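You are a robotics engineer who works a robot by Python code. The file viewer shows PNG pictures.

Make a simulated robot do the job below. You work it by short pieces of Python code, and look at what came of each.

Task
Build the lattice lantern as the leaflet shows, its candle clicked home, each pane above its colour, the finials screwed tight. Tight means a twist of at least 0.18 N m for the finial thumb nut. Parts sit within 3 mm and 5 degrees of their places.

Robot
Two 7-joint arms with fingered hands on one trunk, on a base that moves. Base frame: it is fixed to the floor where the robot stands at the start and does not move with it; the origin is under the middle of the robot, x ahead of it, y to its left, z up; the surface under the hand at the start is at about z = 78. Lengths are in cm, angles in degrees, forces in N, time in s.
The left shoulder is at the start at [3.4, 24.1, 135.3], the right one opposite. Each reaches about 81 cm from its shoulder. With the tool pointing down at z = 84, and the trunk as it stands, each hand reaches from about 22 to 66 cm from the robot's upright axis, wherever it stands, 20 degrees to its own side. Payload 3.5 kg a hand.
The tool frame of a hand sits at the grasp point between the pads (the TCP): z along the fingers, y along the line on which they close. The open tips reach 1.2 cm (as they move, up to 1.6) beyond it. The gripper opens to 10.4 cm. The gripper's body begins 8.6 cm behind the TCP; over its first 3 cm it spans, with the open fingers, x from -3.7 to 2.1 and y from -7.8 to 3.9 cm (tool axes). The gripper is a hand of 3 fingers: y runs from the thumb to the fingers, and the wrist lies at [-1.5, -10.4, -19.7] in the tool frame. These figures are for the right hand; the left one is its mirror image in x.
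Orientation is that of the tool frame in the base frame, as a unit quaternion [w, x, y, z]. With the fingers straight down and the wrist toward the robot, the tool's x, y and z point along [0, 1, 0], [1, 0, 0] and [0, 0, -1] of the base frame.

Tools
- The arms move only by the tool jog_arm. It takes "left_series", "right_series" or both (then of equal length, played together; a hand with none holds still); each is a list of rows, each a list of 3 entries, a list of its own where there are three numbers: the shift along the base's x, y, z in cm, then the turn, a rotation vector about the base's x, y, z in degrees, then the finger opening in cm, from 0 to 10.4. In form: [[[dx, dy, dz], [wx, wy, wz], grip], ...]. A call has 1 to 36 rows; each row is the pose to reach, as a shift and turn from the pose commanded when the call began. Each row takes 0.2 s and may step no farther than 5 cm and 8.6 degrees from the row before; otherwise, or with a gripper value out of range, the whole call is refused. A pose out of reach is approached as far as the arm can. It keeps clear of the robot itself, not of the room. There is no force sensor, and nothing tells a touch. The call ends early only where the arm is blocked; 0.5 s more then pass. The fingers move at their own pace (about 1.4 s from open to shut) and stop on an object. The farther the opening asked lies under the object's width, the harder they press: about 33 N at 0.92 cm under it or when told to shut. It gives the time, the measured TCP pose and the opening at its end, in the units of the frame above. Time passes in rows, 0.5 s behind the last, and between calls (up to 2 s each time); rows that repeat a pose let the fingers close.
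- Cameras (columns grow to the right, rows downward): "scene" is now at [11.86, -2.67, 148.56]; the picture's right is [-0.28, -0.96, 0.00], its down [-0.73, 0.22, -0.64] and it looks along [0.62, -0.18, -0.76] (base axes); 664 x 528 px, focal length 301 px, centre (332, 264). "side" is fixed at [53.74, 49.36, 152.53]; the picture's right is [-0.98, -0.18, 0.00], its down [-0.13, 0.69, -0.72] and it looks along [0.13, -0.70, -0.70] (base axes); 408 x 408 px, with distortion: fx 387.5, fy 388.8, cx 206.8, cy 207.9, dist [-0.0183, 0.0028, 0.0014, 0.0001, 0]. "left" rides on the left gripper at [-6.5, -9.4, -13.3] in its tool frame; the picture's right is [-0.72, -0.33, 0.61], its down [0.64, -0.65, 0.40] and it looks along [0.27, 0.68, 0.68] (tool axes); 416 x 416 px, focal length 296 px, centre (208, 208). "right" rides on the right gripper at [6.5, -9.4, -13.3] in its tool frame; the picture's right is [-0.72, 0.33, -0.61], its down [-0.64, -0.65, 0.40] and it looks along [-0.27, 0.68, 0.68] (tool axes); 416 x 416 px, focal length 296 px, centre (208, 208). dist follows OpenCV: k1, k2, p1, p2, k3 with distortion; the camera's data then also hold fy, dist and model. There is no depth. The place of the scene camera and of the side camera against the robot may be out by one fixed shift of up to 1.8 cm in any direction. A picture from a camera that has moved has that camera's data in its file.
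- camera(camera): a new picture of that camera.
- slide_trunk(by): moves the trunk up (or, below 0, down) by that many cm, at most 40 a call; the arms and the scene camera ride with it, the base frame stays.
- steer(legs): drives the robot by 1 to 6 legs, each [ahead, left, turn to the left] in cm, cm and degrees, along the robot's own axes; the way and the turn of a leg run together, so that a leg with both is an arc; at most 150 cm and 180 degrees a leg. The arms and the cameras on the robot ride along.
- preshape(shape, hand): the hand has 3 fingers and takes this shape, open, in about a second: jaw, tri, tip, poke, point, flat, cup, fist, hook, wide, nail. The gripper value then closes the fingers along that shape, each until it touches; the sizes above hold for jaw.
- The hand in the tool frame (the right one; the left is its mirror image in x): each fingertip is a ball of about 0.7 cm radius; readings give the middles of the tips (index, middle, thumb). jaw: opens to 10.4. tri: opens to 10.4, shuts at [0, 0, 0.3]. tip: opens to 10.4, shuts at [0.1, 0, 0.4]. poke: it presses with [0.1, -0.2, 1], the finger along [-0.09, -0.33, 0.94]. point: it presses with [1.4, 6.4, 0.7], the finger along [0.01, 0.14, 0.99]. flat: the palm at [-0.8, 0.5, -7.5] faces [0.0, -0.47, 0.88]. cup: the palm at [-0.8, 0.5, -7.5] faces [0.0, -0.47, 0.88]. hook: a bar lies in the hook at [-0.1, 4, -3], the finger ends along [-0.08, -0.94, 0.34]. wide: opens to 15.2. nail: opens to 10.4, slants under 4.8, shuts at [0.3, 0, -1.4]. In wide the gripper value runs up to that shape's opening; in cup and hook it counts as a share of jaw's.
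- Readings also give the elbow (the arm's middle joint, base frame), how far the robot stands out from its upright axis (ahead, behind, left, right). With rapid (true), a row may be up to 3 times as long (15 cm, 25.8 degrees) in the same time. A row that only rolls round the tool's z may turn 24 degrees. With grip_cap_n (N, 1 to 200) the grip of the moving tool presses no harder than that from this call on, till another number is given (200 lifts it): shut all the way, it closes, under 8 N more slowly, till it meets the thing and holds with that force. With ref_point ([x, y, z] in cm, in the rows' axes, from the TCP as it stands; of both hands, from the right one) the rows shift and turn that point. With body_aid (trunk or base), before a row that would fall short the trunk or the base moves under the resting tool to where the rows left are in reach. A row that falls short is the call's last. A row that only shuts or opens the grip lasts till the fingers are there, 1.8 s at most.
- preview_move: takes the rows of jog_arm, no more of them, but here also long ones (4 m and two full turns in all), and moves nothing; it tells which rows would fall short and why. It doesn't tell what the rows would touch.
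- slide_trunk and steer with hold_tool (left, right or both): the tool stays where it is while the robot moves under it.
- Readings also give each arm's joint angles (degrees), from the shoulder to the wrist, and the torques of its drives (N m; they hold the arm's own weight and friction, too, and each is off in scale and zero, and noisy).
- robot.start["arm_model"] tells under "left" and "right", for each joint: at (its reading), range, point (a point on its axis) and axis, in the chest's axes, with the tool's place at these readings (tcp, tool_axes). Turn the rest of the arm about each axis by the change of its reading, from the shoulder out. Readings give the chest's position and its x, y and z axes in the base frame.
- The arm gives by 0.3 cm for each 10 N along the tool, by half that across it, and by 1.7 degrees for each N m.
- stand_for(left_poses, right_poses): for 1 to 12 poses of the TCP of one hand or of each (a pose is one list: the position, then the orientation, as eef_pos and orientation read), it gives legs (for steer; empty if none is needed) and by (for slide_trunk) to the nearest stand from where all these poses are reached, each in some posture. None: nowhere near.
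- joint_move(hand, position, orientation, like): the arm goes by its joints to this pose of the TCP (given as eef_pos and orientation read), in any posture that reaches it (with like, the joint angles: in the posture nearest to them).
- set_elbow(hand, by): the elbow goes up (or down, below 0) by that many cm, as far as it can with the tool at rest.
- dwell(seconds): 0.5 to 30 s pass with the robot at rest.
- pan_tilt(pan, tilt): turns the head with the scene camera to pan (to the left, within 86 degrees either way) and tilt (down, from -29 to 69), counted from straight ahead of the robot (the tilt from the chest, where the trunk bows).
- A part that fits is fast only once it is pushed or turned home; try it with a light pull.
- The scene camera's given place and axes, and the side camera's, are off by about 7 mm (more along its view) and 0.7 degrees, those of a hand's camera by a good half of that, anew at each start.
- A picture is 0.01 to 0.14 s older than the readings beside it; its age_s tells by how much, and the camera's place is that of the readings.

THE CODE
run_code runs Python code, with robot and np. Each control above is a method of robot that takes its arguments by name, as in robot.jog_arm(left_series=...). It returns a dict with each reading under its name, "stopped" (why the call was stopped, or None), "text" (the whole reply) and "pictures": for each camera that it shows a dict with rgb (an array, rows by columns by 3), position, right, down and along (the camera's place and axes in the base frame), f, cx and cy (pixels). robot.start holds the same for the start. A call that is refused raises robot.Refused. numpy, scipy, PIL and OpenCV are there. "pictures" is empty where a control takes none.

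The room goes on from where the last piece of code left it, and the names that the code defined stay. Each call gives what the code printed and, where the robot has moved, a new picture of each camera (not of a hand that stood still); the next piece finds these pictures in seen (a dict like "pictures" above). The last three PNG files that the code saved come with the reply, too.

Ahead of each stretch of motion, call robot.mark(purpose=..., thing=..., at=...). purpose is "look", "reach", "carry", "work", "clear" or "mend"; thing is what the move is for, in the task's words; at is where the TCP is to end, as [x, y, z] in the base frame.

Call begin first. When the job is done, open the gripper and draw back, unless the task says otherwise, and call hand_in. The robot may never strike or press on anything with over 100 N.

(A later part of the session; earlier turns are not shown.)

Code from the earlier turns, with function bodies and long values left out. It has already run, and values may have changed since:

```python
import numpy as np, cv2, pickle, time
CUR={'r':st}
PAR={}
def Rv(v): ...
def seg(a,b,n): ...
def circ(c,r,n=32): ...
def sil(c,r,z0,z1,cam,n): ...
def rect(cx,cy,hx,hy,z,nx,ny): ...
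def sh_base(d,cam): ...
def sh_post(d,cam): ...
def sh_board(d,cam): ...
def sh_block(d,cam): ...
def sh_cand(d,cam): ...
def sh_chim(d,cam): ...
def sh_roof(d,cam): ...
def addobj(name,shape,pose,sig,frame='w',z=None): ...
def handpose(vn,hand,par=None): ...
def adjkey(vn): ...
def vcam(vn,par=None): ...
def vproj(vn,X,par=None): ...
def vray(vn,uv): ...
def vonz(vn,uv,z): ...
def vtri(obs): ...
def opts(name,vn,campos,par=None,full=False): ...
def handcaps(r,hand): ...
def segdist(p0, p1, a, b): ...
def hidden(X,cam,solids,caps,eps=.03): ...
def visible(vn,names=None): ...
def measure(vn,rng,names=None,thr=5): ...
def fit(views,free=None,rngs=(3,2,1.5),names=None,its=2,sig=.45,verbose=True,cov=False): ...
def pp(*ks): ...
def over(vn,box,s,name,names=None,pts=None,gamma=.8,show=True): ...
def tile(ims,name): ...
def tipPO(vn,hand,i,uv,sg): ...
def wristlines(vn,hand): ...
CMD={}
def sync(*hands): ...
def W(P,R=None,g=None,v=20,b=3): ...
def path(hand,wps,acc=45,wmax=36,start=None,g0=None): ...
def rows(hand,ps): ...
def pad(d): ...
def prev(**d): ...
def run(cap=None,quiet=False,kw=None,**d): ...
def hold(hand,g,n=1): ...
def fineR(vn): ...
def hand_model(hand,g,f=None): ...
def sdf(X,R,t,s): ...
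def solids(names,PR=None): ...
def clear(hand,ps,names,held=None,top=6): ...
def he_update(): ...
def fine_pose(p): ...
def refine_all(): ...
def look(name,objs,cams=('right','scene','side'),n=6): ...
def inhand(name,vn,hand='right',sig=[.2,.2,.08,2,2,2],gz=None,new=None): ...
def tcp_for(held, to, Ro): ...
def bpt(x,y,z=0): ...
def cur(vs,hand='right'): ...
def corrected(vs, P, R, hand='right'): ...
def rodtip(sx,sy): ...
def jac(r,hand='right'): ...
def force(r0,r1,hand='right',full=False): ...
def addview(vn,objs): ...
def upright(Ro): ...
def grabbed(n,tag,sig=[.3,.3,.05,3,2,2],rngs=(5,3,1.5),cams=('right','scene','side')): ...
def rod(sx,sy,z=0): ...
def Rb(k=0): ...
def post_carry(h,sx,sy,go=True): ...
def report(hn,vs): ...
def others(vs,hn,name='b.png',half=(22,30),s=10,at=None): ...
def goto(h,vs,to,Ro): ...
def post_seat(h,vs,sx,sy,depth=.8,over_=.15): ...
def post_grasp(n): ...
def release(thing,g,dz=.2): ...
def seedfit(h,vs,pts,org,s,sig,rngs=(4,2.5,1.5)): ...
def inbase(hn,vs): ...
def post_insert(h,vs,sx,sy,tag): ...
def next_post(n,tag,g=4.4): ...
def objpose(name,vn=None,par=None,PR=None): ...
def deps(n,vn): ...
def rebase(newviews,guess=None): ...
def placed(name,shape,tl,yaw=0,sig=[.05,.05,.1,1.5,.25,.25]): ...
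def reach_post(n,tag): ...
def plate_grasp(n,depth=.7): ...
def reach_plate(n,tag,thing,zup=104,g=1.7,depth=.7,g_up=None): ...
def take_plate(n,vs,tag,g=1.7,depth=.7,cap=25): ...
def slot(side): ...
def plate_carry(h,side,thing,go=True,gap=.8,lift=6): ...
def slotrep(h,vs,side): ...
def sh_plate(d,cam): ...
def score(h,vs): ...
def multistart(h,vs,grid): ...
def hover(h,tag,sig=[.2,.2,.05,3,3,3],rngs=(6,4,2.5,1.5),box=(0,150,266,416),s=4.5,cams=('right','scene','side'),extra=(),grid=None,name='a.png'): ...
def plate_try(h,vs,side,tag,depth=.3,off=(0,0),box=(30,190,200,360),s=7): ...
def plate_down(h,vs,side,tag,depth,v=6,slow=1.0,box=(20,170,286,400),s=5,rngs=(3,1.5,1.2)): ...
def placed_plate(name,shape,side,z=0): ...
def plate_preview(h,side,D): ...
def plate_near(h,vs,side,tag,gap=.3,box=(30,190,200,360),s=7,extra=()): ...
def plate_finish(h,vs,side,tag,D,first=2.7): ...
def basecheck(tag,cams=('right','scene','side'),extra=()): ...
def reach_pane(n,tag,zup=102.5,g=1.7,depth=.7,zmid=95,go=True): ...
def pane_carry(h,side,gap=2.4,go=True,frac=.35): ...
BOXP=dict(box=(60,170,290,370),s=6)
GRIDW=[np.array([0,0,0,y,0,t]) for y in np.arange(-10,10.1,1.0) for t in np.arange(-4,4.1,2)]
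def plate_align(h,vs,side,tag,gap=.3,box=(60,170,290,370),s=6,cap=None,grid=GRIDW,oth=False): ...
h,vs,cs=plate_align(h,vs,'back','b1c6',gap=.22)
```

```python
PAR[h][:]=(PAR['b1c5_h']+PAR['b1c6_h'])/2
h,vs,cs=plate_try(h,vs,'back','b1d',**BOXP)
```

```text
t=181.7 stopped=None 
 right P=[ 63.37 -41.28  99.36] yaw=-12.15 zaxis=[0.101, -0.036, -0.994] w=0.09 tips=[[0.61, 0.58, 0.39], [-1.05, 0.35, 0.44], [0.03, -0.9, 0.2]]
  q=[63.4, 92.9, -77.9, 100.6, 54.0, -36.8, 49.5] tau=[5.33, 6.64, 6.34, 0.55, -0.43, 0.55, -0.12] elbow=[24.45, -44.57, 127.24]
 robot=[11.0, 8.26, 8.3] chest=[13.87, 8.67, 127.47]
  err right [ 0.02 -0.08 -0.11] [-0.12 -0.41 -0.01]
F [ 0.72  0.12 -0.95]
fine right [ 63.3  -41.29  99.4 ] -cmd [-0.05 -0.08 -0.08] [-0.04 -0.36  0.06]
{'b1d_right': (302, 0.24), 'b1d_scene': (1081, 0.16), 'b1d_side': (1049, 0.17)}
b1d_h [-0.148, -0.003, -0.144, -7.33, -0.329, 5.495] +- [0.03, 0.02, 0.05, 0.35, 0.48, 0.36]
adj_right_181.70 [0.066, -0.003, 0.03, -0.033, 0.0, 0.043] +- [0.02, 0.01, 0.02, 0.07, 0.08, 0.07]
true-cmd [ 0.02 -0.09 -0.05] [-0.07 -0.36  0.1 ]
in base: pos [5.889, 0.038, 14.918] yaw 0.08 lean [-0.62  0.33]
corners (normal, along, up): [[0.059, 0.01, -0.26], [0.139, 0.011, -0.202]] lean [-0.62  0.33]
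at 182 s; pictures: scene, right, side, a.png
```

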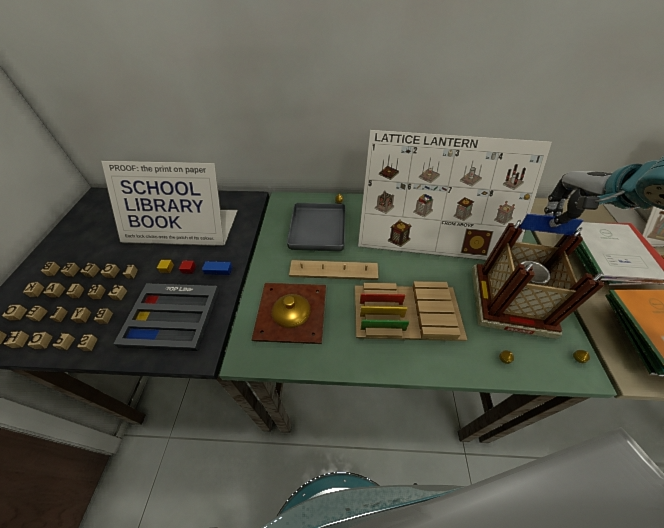

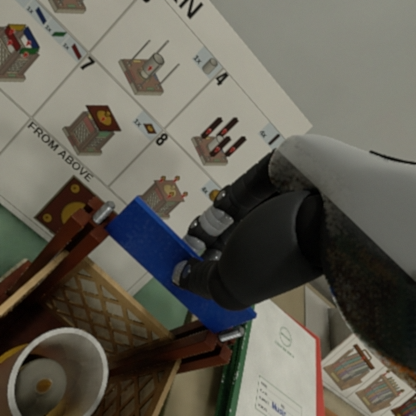

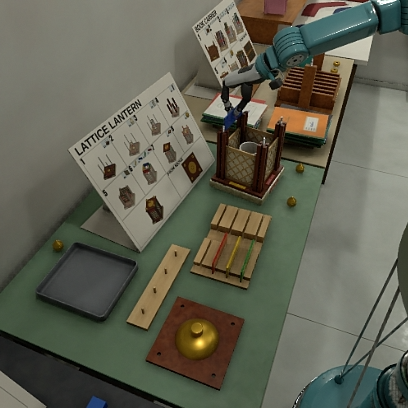

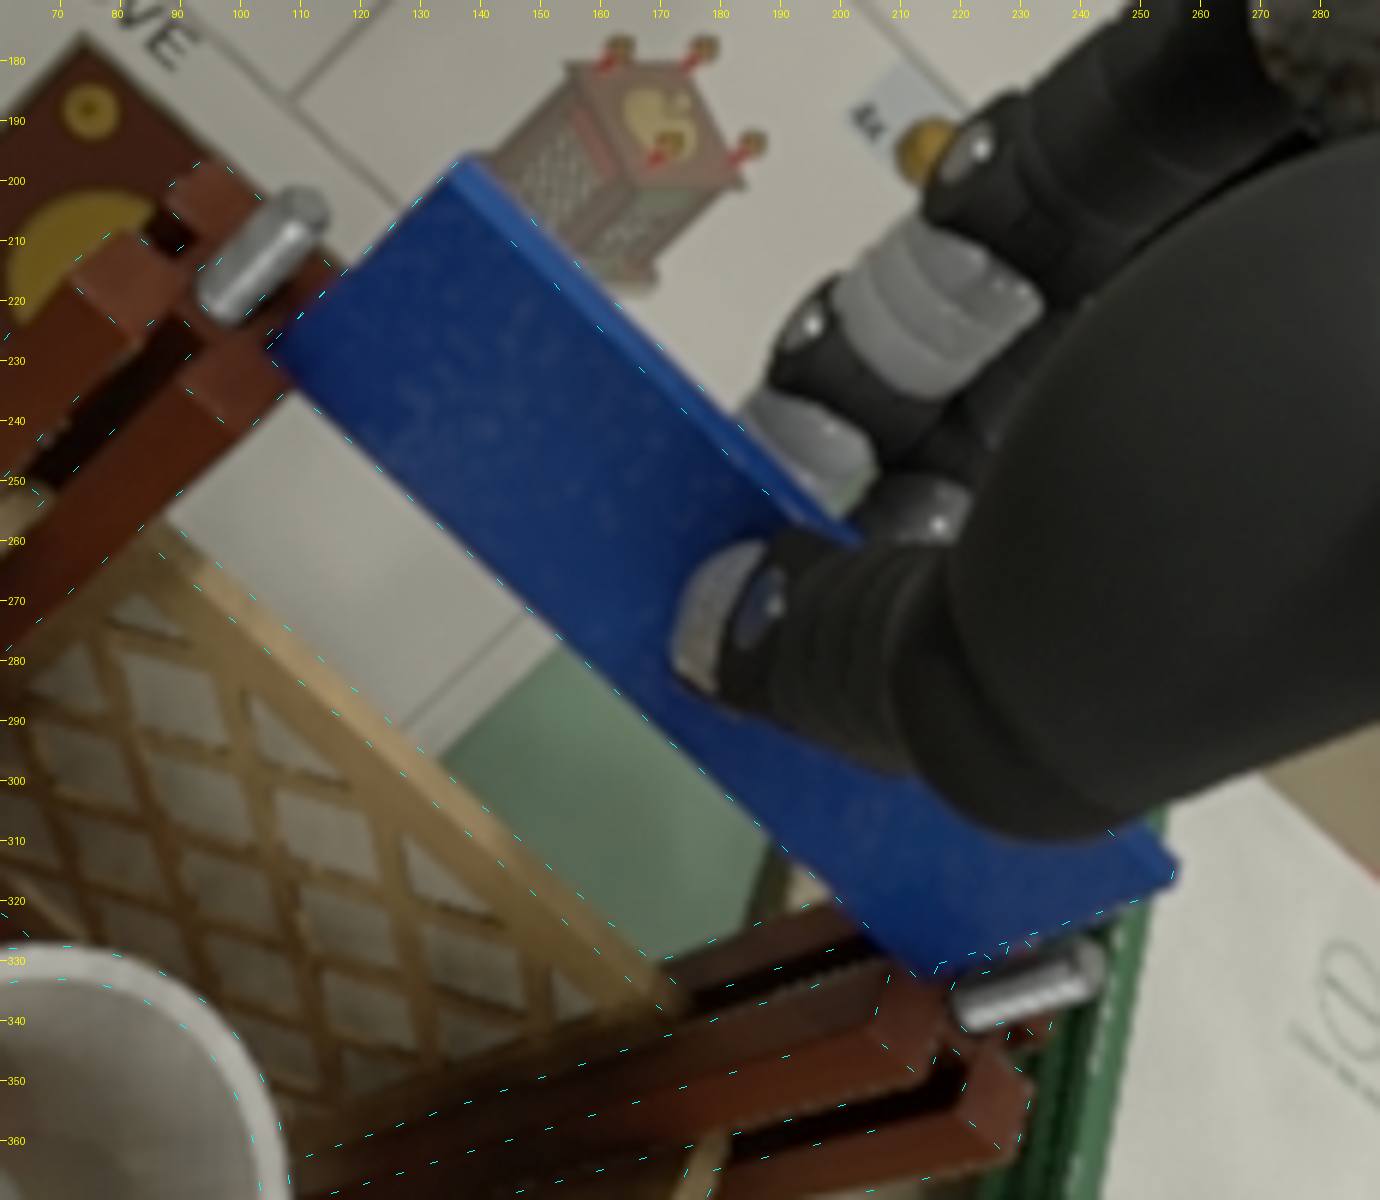

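```python
def pane_finish(h,vs,side,tag,D=4.18,first=1.3):
    h,vs,cs=plate_down(h,vs,side,tag+'e',first,v=3,**BOXP)
    if cs[:,2].max()<-first+.25 and np.abs(cs[:,0]).max()<.2:
        h,vs,cs=plate_down(h,vs,side,tag+'f',D+.1,v=3,**BOXP); others(vs,h,half=(38,45),s=9,at=objpose(h,vs[0])[1]+[0,0,1])
    else: print('CHECK')
    return h,vs,cs
h,vs,cs=pane_finish(h,vs,'back','b1')
```

```text
t=182.6 stopped=None 
 right P=[ 63.2  -41.21  98.3 ] yaw=-12.67 zaxis=[0.092, -0.026, -0.995] w=0.09 tips=[[0.61, 0.58, 0.39], [-1.05, 0.35, 0.44], [0.03, -0.9, 0.2]]
  q=[62.4, 92.2, -78.7, 99.8, 53.1, -35.6, 51.1] tau=[5.06, 6.92, 5.97, 1.34, -0.44, 0.42, -0.14] elbow=[25.67, -44.56, 126.9]
 robot=[11.0, 8.26, 8.3] chest=[13.87, 8.67, 127.47]
  err right [-0.08  0.   -0.1 ] [ 0.01 -0.39 -0.02]
F [-1.63  0.4   0.58]
fine right [ 63.2  -41.33  98.33] -cmd [-0.08 -0.11 -0.07] [-0.02 -0.38  0.03]
{'b1e_right': (302, 0.3), 'b1e_scene': (1076, 0.17), 'b1e_side': (1037, 0.17)}
b1e_h [-0.19, 0.006, -0.099, -7.57, -0.541, 4.852] +- [0.04, 0.02, 0.05, 0.39, 0.53, 0.38]
adj_right_182.60 [0.038, 0.029, -0.073, -0.058, 0.011, 0.095] +- [0.01, 0.01, 0.02, 0.07, 0.08, 0.07]
true-cmd [-0.04 -0.09 -0.15] [-0.07 -0.36  0.12]
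in base: pos [5.722, 0.003, 13.791] yaw -0.60 lean [-0.64  0.19]
corners (normal, along, up): [[-0.049, -0.026, -1.375], [-0.088, -0.026, -1.342]] lean [-0.64  0.19]
t=183.9 stopped=None 
 right P=[ 63.33 -41.36  95.6 ] yaw=-12.68 zaxis=[0.082, -0.019, -0.996] w=0.11 tips=[[0.61, 0.58, 0.39], [-1.05, 0.35, 0.44], [0.03, -0.9, 0.2]]
  q=[60.1, 89.7, -80.2, 96.6, 50.9, -32.6, 53.3] tau=[3.94, 6.08, 4.49, 0.54, -0.21, 0.3, -0.14] elbow=[26.16, -43.97, 126.03]
 robot=[11.0, 8.26, 8.3] chest=[13.83, 8.7, 127.47]
  err right [-0.05 -0.13  0.12] [ 0.01 -0.32 -0.24]
F [ 1.71 -0.23 -4.67]
fine right [ 63.41 -41.49  95.46] -cmd [ 0.02 -0.26 -0.02] [ 0.12 -0.34 -0.13]
{'b1f_right': (284, 0.36), 'b1f_scene': (1058, 0.17), 'b1f_side': (1002, 0.18)}
b1f_h [-0.187, -0.02, -0.066, -7.661, -0.693, 4.704] +- [0.05, 0.04, 0.07, 0.61, 0.78, 0.44]
adj_right_183.90 [-0.075, 0.176, 0.065, -0.049, 0.023, 0.069] +- [0.01, 0.01, 0.02, 0.07, 0.08, 0.07]
true-cmd [-0.05 -0.08  0.05] [ 0.07 -0.32 -0.06]
in base: pos [5.785, 0.002, 11.095] yaw -0.66 lean [-0.05  0.03]
corners (normal, along, up): [[0.019, -0.026, -4.057], [-0.03, -0.026, -4.052]] lean [-0.05  0.03]
at 184 s; pictures: scene, right, side, a.png, b.png
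```

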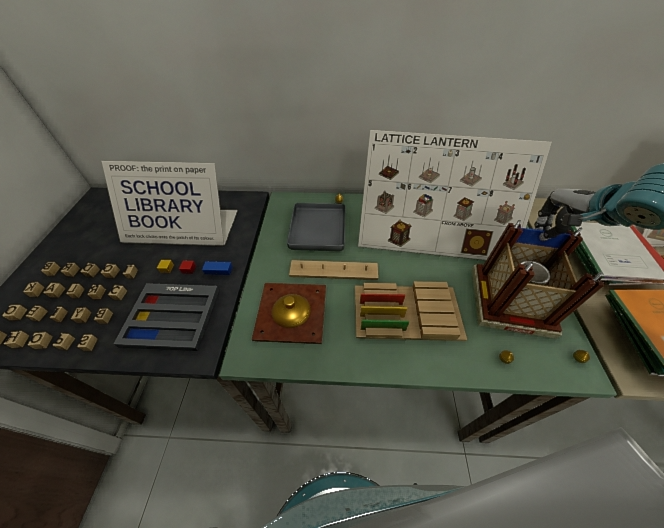

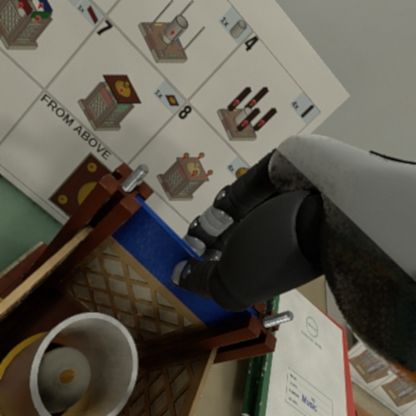

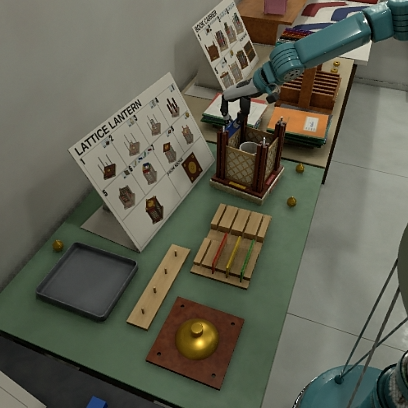

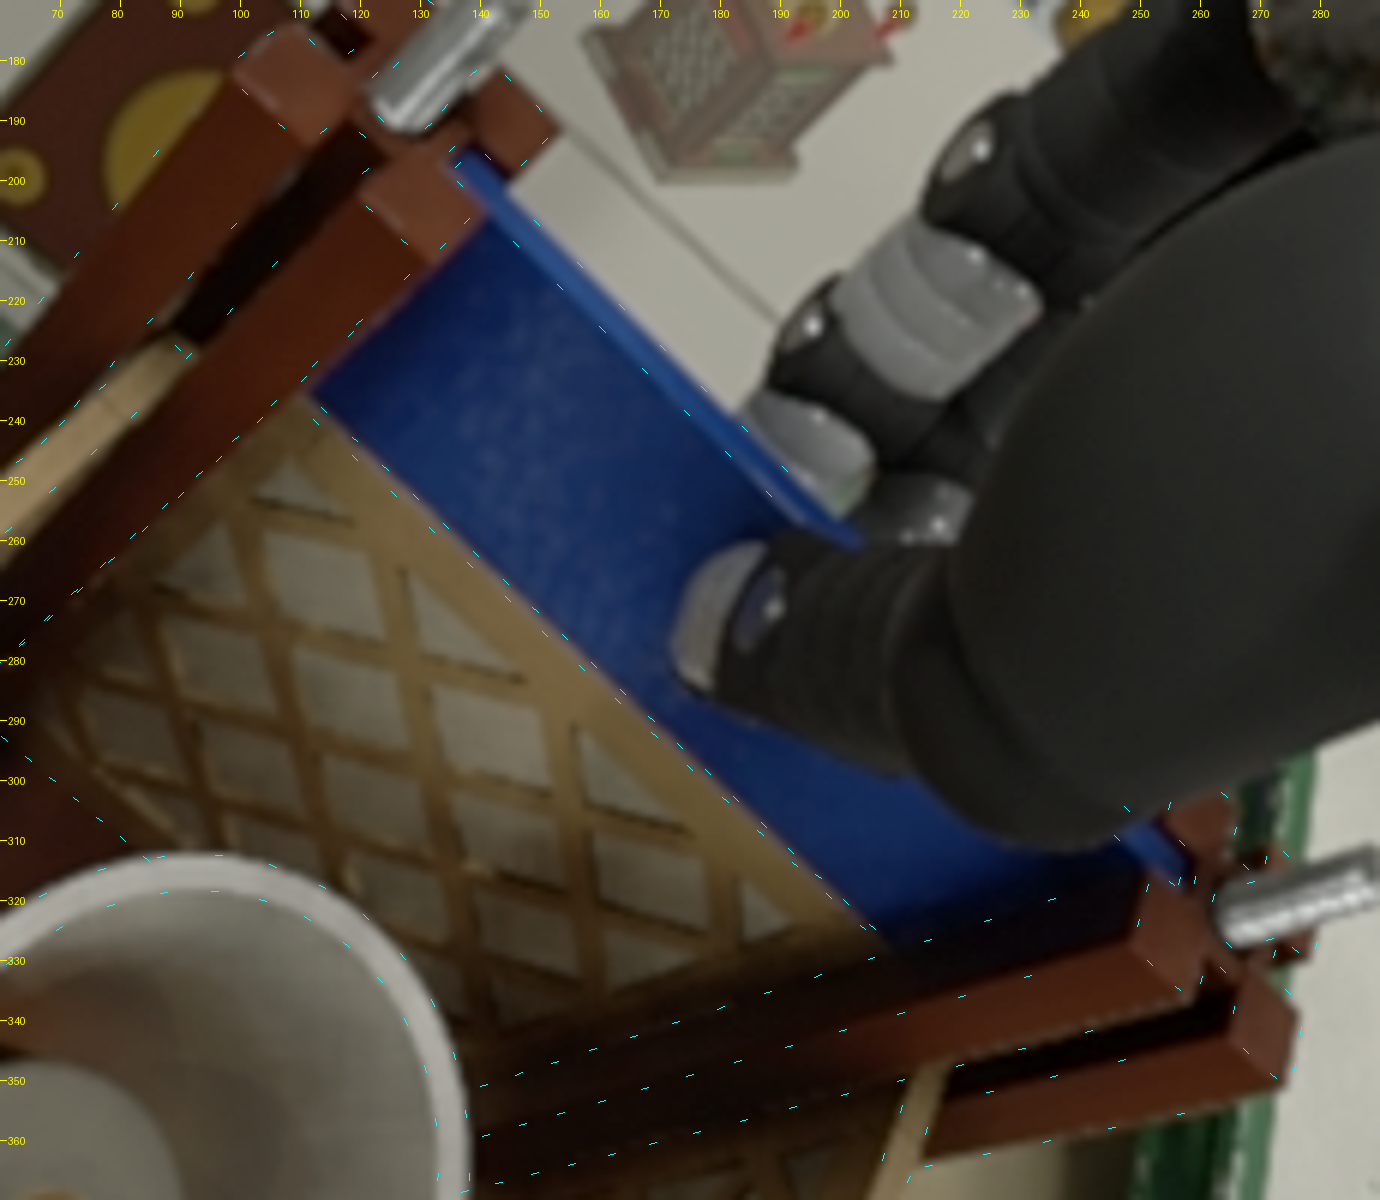

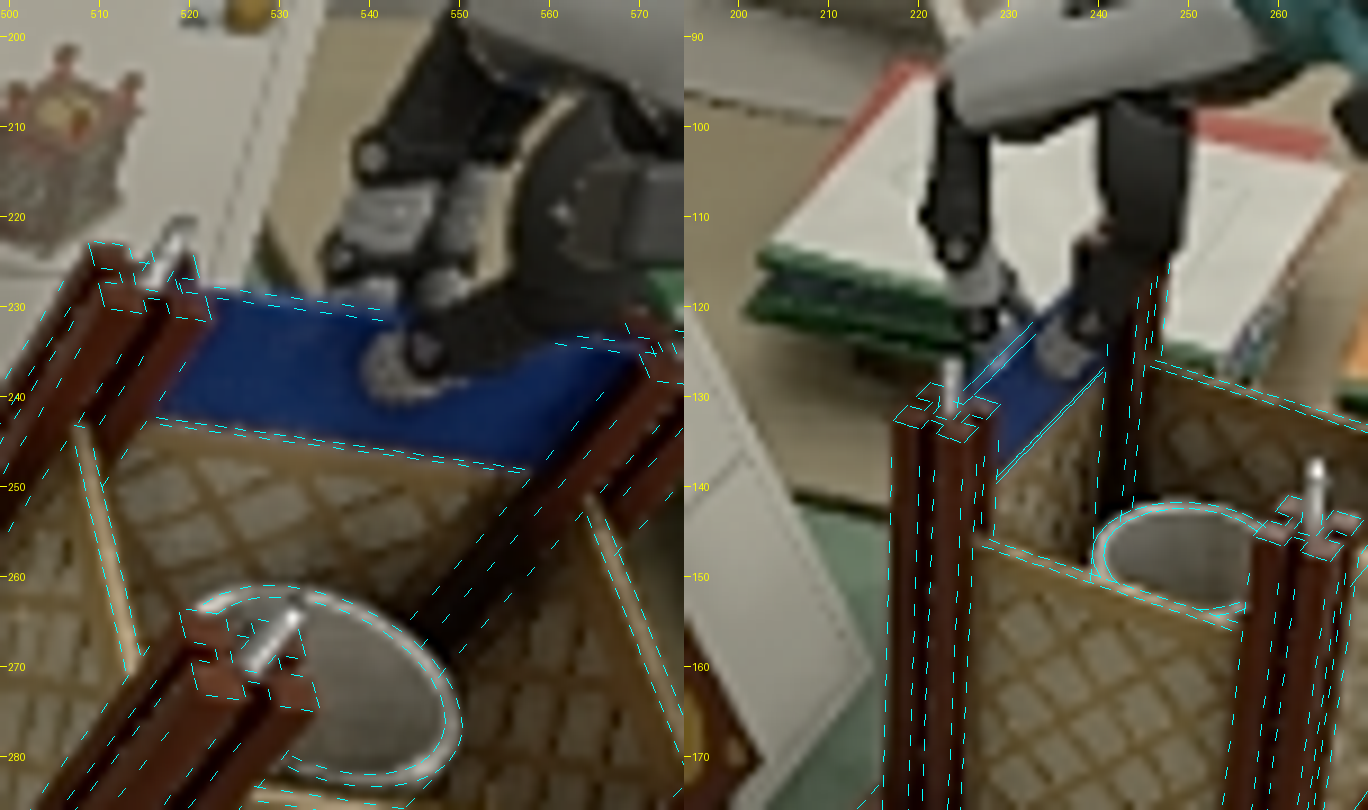

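```python
placed_plate('PB','pane','back',11.03); release('pane',1.7,dz=.05); vs,moved=basecheck('b1g',extra=('PB',))
if not moved: vs=reach_pane('pR','r1a')
```

```text
fine right [ 63.43 -41.24  95.47] -cmd [ 0.04 -0.01 -0.06] [ 0.12 -0.22 -0.08]
base shift [-0.02 -0.01 -0.05]
PB [5.788, 0.001, 11.022, -0.055, 0.004, -0.068] +- [0.04, 0.04, 0.05, 0.32, 0.19, 0.28]
clear: [('PB', (0.33, 'thumb', 1)), ('pR', (1.25, 'thumb', 14)), ('pY', (1.45, 'thumb', 14)), ('base', (3.01, 'fing', 5)), ('LB', (3.01, 'thumb', 1)), ('Q_BL', (3.05, 'fing', 1))]
14 rows: every row is in reach
right fingertips at the last pose, as now bent (base frame): [[62.7, -7.6, 84.1], [62.4, -9.3, 84.1], [59.5, -7.7, 84.3]]
t=188.4 stopped=None 
 right P=[61.08 -7.82 84.53] yaw=-9.82 zaxis=[0.004, -0.002, -1.0] w=1.80 tips=[[0.65, 1.49, 0.42], [-1.11, 1.67, 0.39], [0.05, -1.67, 0.19]]
  q=[57.6, 46.3, -88.8, 105.7, 18.6, -71.9, 94.0] tau=[9.61, 2.82, 4.98, 3.05, -0.73, 0.14, -0.09] elbow=[40.03, -31.94, 113.54]
 robot=[11.0, 8.26, 8.3] chest=[13.93, 8.66, 127.53]
  err right [-0.08  0.03  0.01] [-0.1  -0.24  0.03]
fine right [61.06 -7.88 84.43] -cmd [-0.1  -0.03 -0.09] [ 0.   -0.15  0.12]
{'r1a0_right': (205, 0.21), 'r1a0_scene': (406, 0.14), 'r1a0_side': (767, 0.18)}
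pR [61.113, -7.951, 0.0, -9.568, 0.0, -0.376] +- [0.04, 0.03, 0.0, 0.28, 0.0, 0.6]
true-cmd [-0.02 -0.1  -0.04]
at 188 s; pictures: scene, right, side, a.png
```

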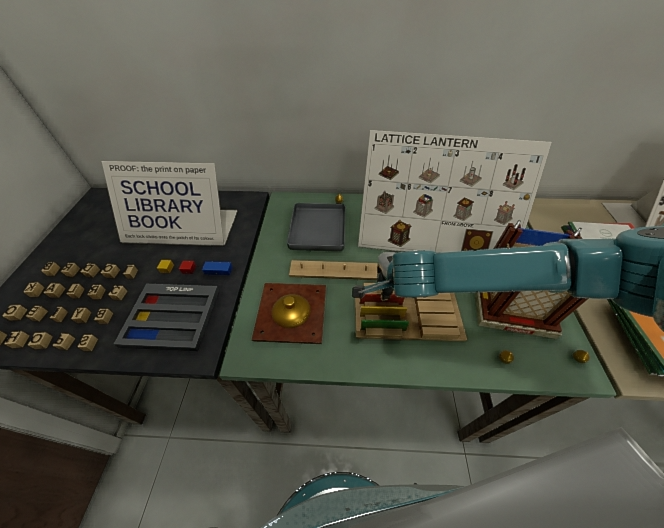

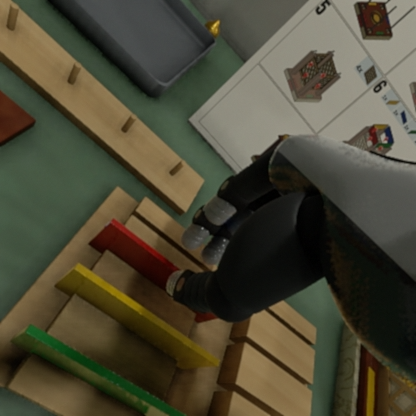

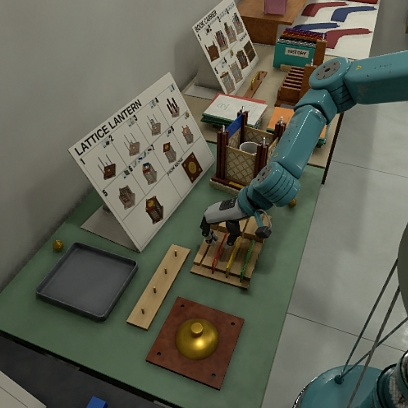

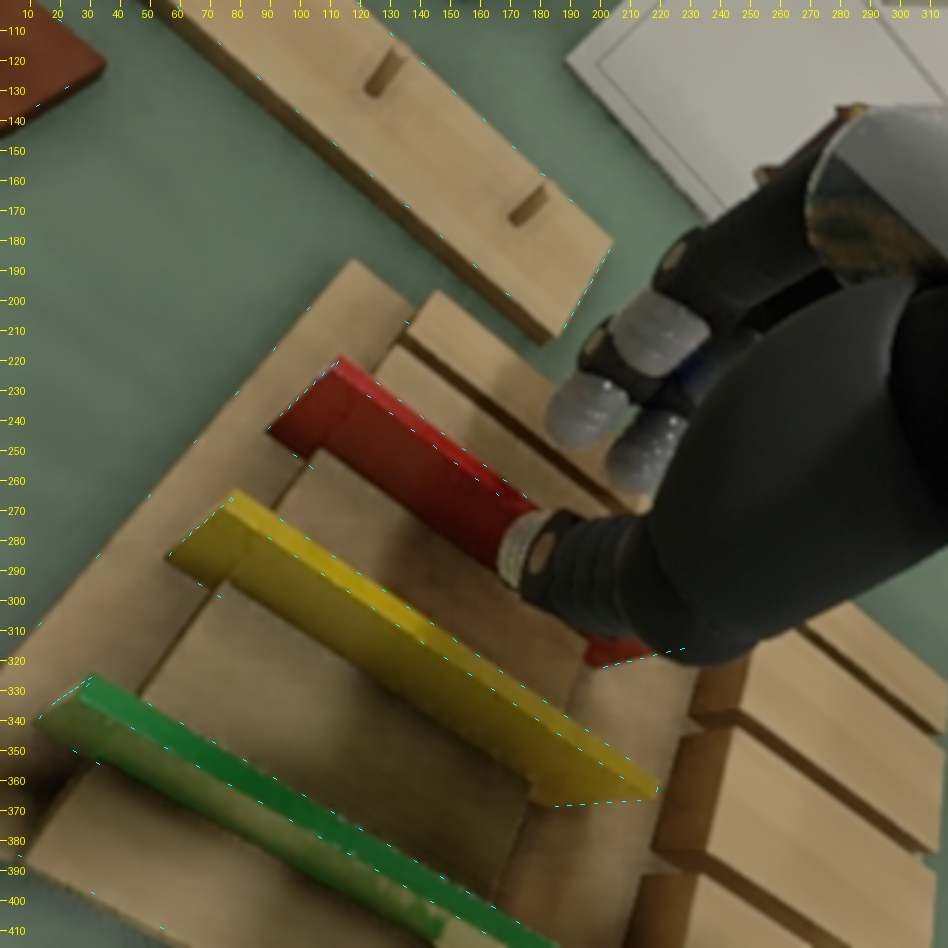

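```python
h,vs=take_plate('pR',vs,'r1a',depth=.8,cap=10); PAR[h][3:6]=[-2,0,3.5]
r=pane_carry(h,'front',frac=.3)
if r is not None:
    h,vs=hover(h,'r1b',sig=[.2,.2,.05,6,1.5,4],rngs=(3,2,1.5,1.2),grid=GRIDW,name='b.png',**BOXP)
    slotrep(h,vs,'front')
```

```text
t=190.9 stopped=None 
 right P=[61.22 -7.75 82.18] yaw=-9.82 zaxis=[0.006, -0.0, -1.0] w=0.22 tips=[[0.61, 0.53, 0.4], [-1.1, 0.61, 0.29], [0.05, -0.86, 0.15]]
  q=[55.4, 44.6, -89.1, 101.9, 16.2, -69.3, 94.9] tau=[9.64, 2.76, 4.7, 3.33, -0.55, 0.02, -0.16] elbow=[39.92, -30.9, 112.48]
 robot=[11.0, 8.26, 8.3] chest=[13.93, 8.66, 127.53]
  err right [ 0.05 -0.01 -0.08] [-0.08 -0.47 -0.2 ]
fine right [61.26 -7.88 82.19] -cmd [ 0.09 -0.15 -0.07] [-0.15 -0.46 -0.06]
{'r1a_right': (185, 0.22), 'r1a_scene': (389, 0.16), 'r1a_side': (801, 0.18)}
pRh [-0.146, -0.154, -0.291, 0.247, -0.134, 0.079] +- [0.03, 0.02, 0.04, 0.33, 0.59, 0.87]
adj_right_190.90 [-0.038, -0.002, -0.059, 0.019, -0.011, -0.079] +- [0.01, 0.01, 0.02, 0.05, 0.07, 0.06]
true-cmd [ 0.05 -0.15 -0.13]
clear: [('blkP*', (-0.71, 'held', 1)), ('base*', (0.63, 'held', 15)), ('rack*', (0.68, 'held', 1)), ('table*', (1.17, 'held', 1)), ('blkP', (1.35, 'fing', 1)), ('pY', (1.54, 'thumb', 1))]
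17 rows: every row is in reach
right fingertips at the last pose, as now bent (base frame): [[53.1, -37.0, 95.1], [52.7, -38.6, 95.2], [51.5, -37.1, 95.2]]
t=194.3 stopped=None 
 right P=[ 52.54 -37.3  102.15] yaw=-17.50 zaxis=[0.062, -0.017, -0.998] w=0.13 tips=[[0.61, 0.53, 0.4], [-0.99, 0.59, 0.41], [0.05, -0.86, 0.15]]
  q=[71.4, 110.2, -86.9, 128.4, 45.1, -46.4, 66.5] tau=[1.94, 5.24, 5.73, 1.21, -0.56, 0.3, -0.1] elbow=[16.27, -44.95, 130.57]
 robot=[11.0, 8.26, 8.3] chest=[13.86, 8.73, 127.7]
  err right [ 0.09 -0.    0.07] [ 0.21 -0.24  0.  ]
fine right [ 52.42 -37.4  102.09] -cmd [-0.03 -0.1   0.01] [ 0.07 -0.23  0.01]
{'r1b_right': (572, 0.43), 'r1b_scene': (1003, 0.18), 'r1b_side': (1039, 0.19)}
r1b_h [-0.104, -0.179, -0.294, 1.519, 2.164, 3.881] +- [0.03, 0.02, 0.04, 0.27, 0.44, 0.4]
adj_right_194.30 [0.102, 0.111, -0.023, -0.051, -0.028, 0.081] +- [0.01, 0.01, 0.02, 0.06, 0.05, 0.05]
true-cmd [ 0.07  0.01 -0.02] [ 0.02 -0.26  0.09]
in base: pos [-5.666, 0.154, 17.558] yaw 3.69 lean [ 0.27 -2.03]
corners (normal, along, up): [[-0.23, 0.105, 2.565], [0.419, 0.132, 2.204]] lean [ 0.27 -2.03]
at 194 s; pictures: scene, right, side, a.png, b.png
```

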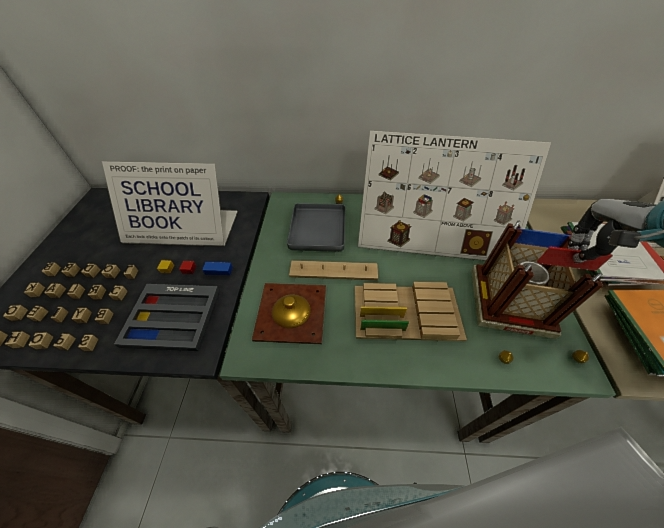

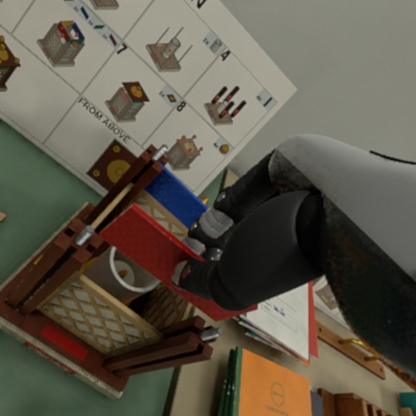

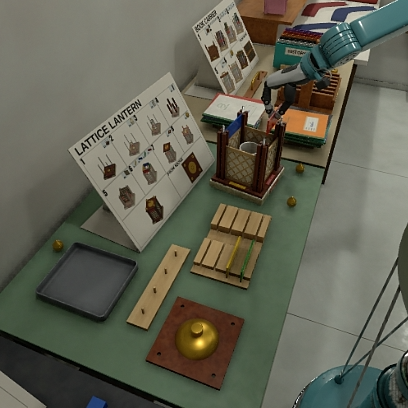

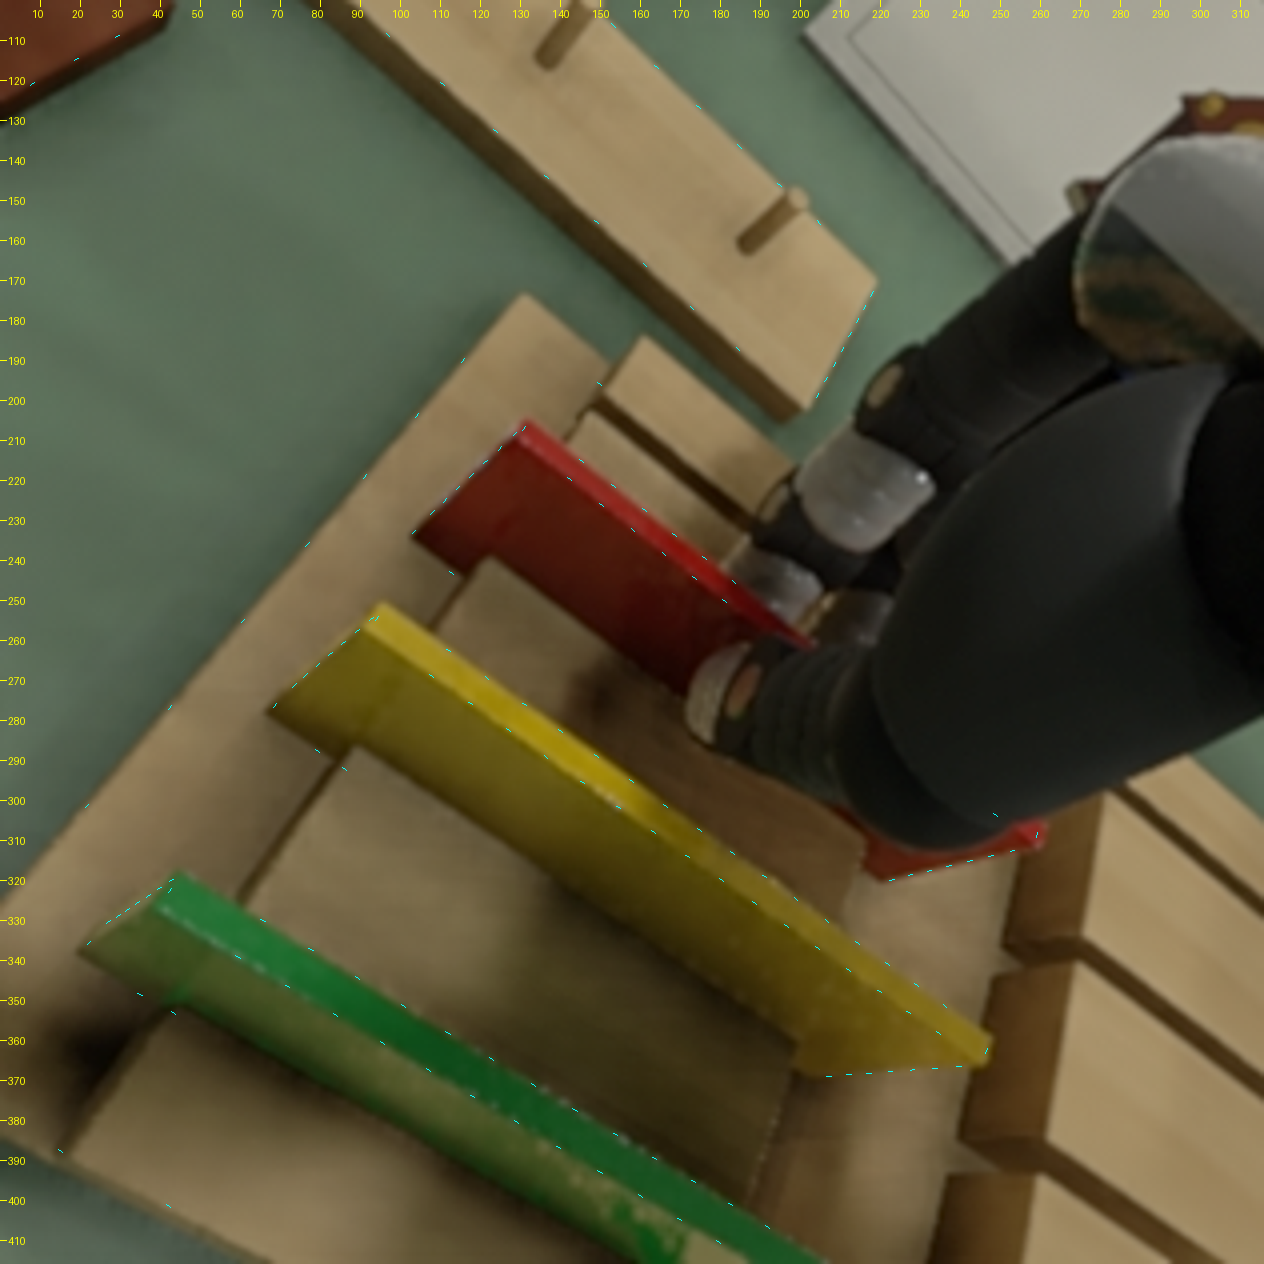

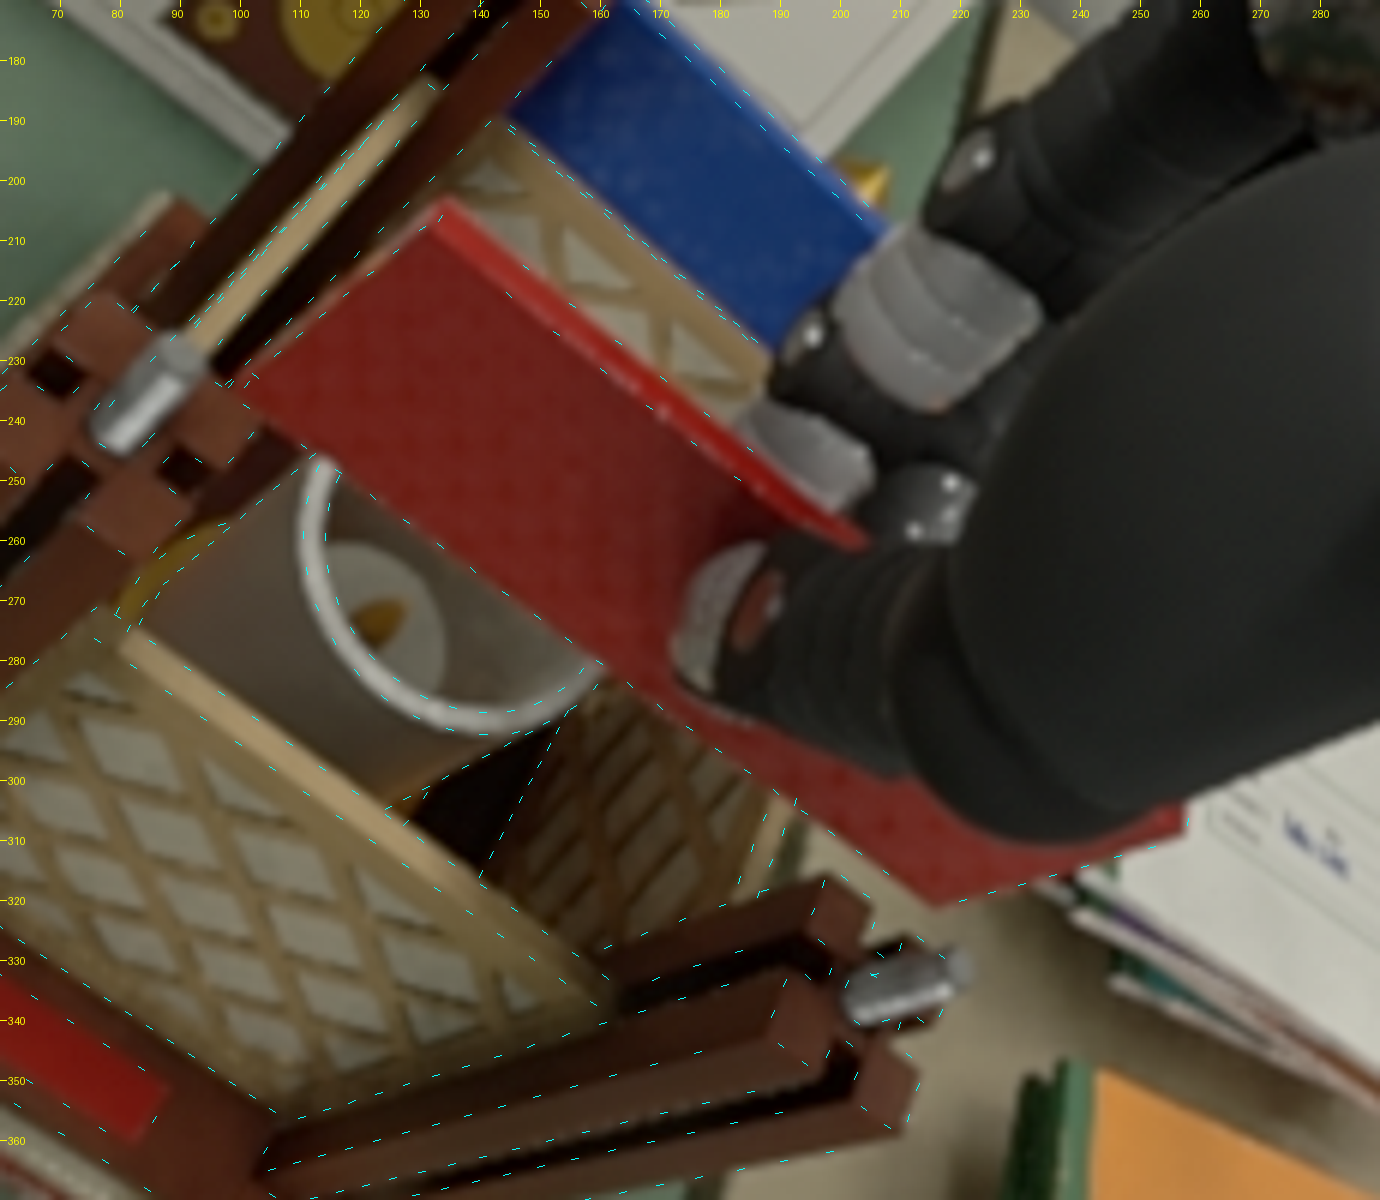

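```python
h,vs,cs=plate_align(h,vs,'front','r1c',gap=.3,oth=True)
```

```text
t=195.6 stopped=None 
 right P=[ 52.31 -37.28 100.04] yaw=-20.73 zaxis=[0.054, -0.06, -0.997] w=0.14 tips=[[0.61, 0.53, 0.4], [-1.14, 0.58, 0.38], [0.05, -0.86, 0.15]]
  q=[70.7, 107.1, -90.4, 129.0, 36.0, -50.8, 75.8] tau=[1.91, 4.73, 5.34, 0.84, -0.66, 0.29, -0.1] elbow=[17.92, -44.93, 130.16]
 robot=[11.0, 8.26, 8.3] chest=[13.85, 8.73, 127.7]
  err right [-0.05 -0.01  0.05] [-0.12 -0.39  0.3 ]
fine right [ 52.39 -37.26  99.88] -cmd [ 0.03  0.01 -0.11] [-0.15 -0.36  0.35]
{'r1c_right': (597, 0.39), 'r1c_scene': (971, 0.18), 'r1c_side': (1015, 0.19)}
r1c_h [-0.153, -0.177, -0.283, 0.49, 2.152, 3.56] +- [0.03, 0.02, 0.04, 0.28, 0.5, 0.39]
adj_right_195.60 [0.009, -0.006, 0.064, -0.015, -0.04, -0.019] +- [0.01, 0.01, 0.02, 0.06, 0.05, 0.05]
true-cmd [ 0.04 -0.   -0.04] [-0.16 -0.4   0.33]
in base: pos [-5.806, 0.015, 15.453] yaw -0.76 lean [-0.55  0.06]
corners (normal, along, up): [[0.024, -0.02, 0.275], [-0.115, -0.019, 0.285]] lean [-0.55  0.06]
at 196 s; pictures: scene, right, side, a.png, b.png
```

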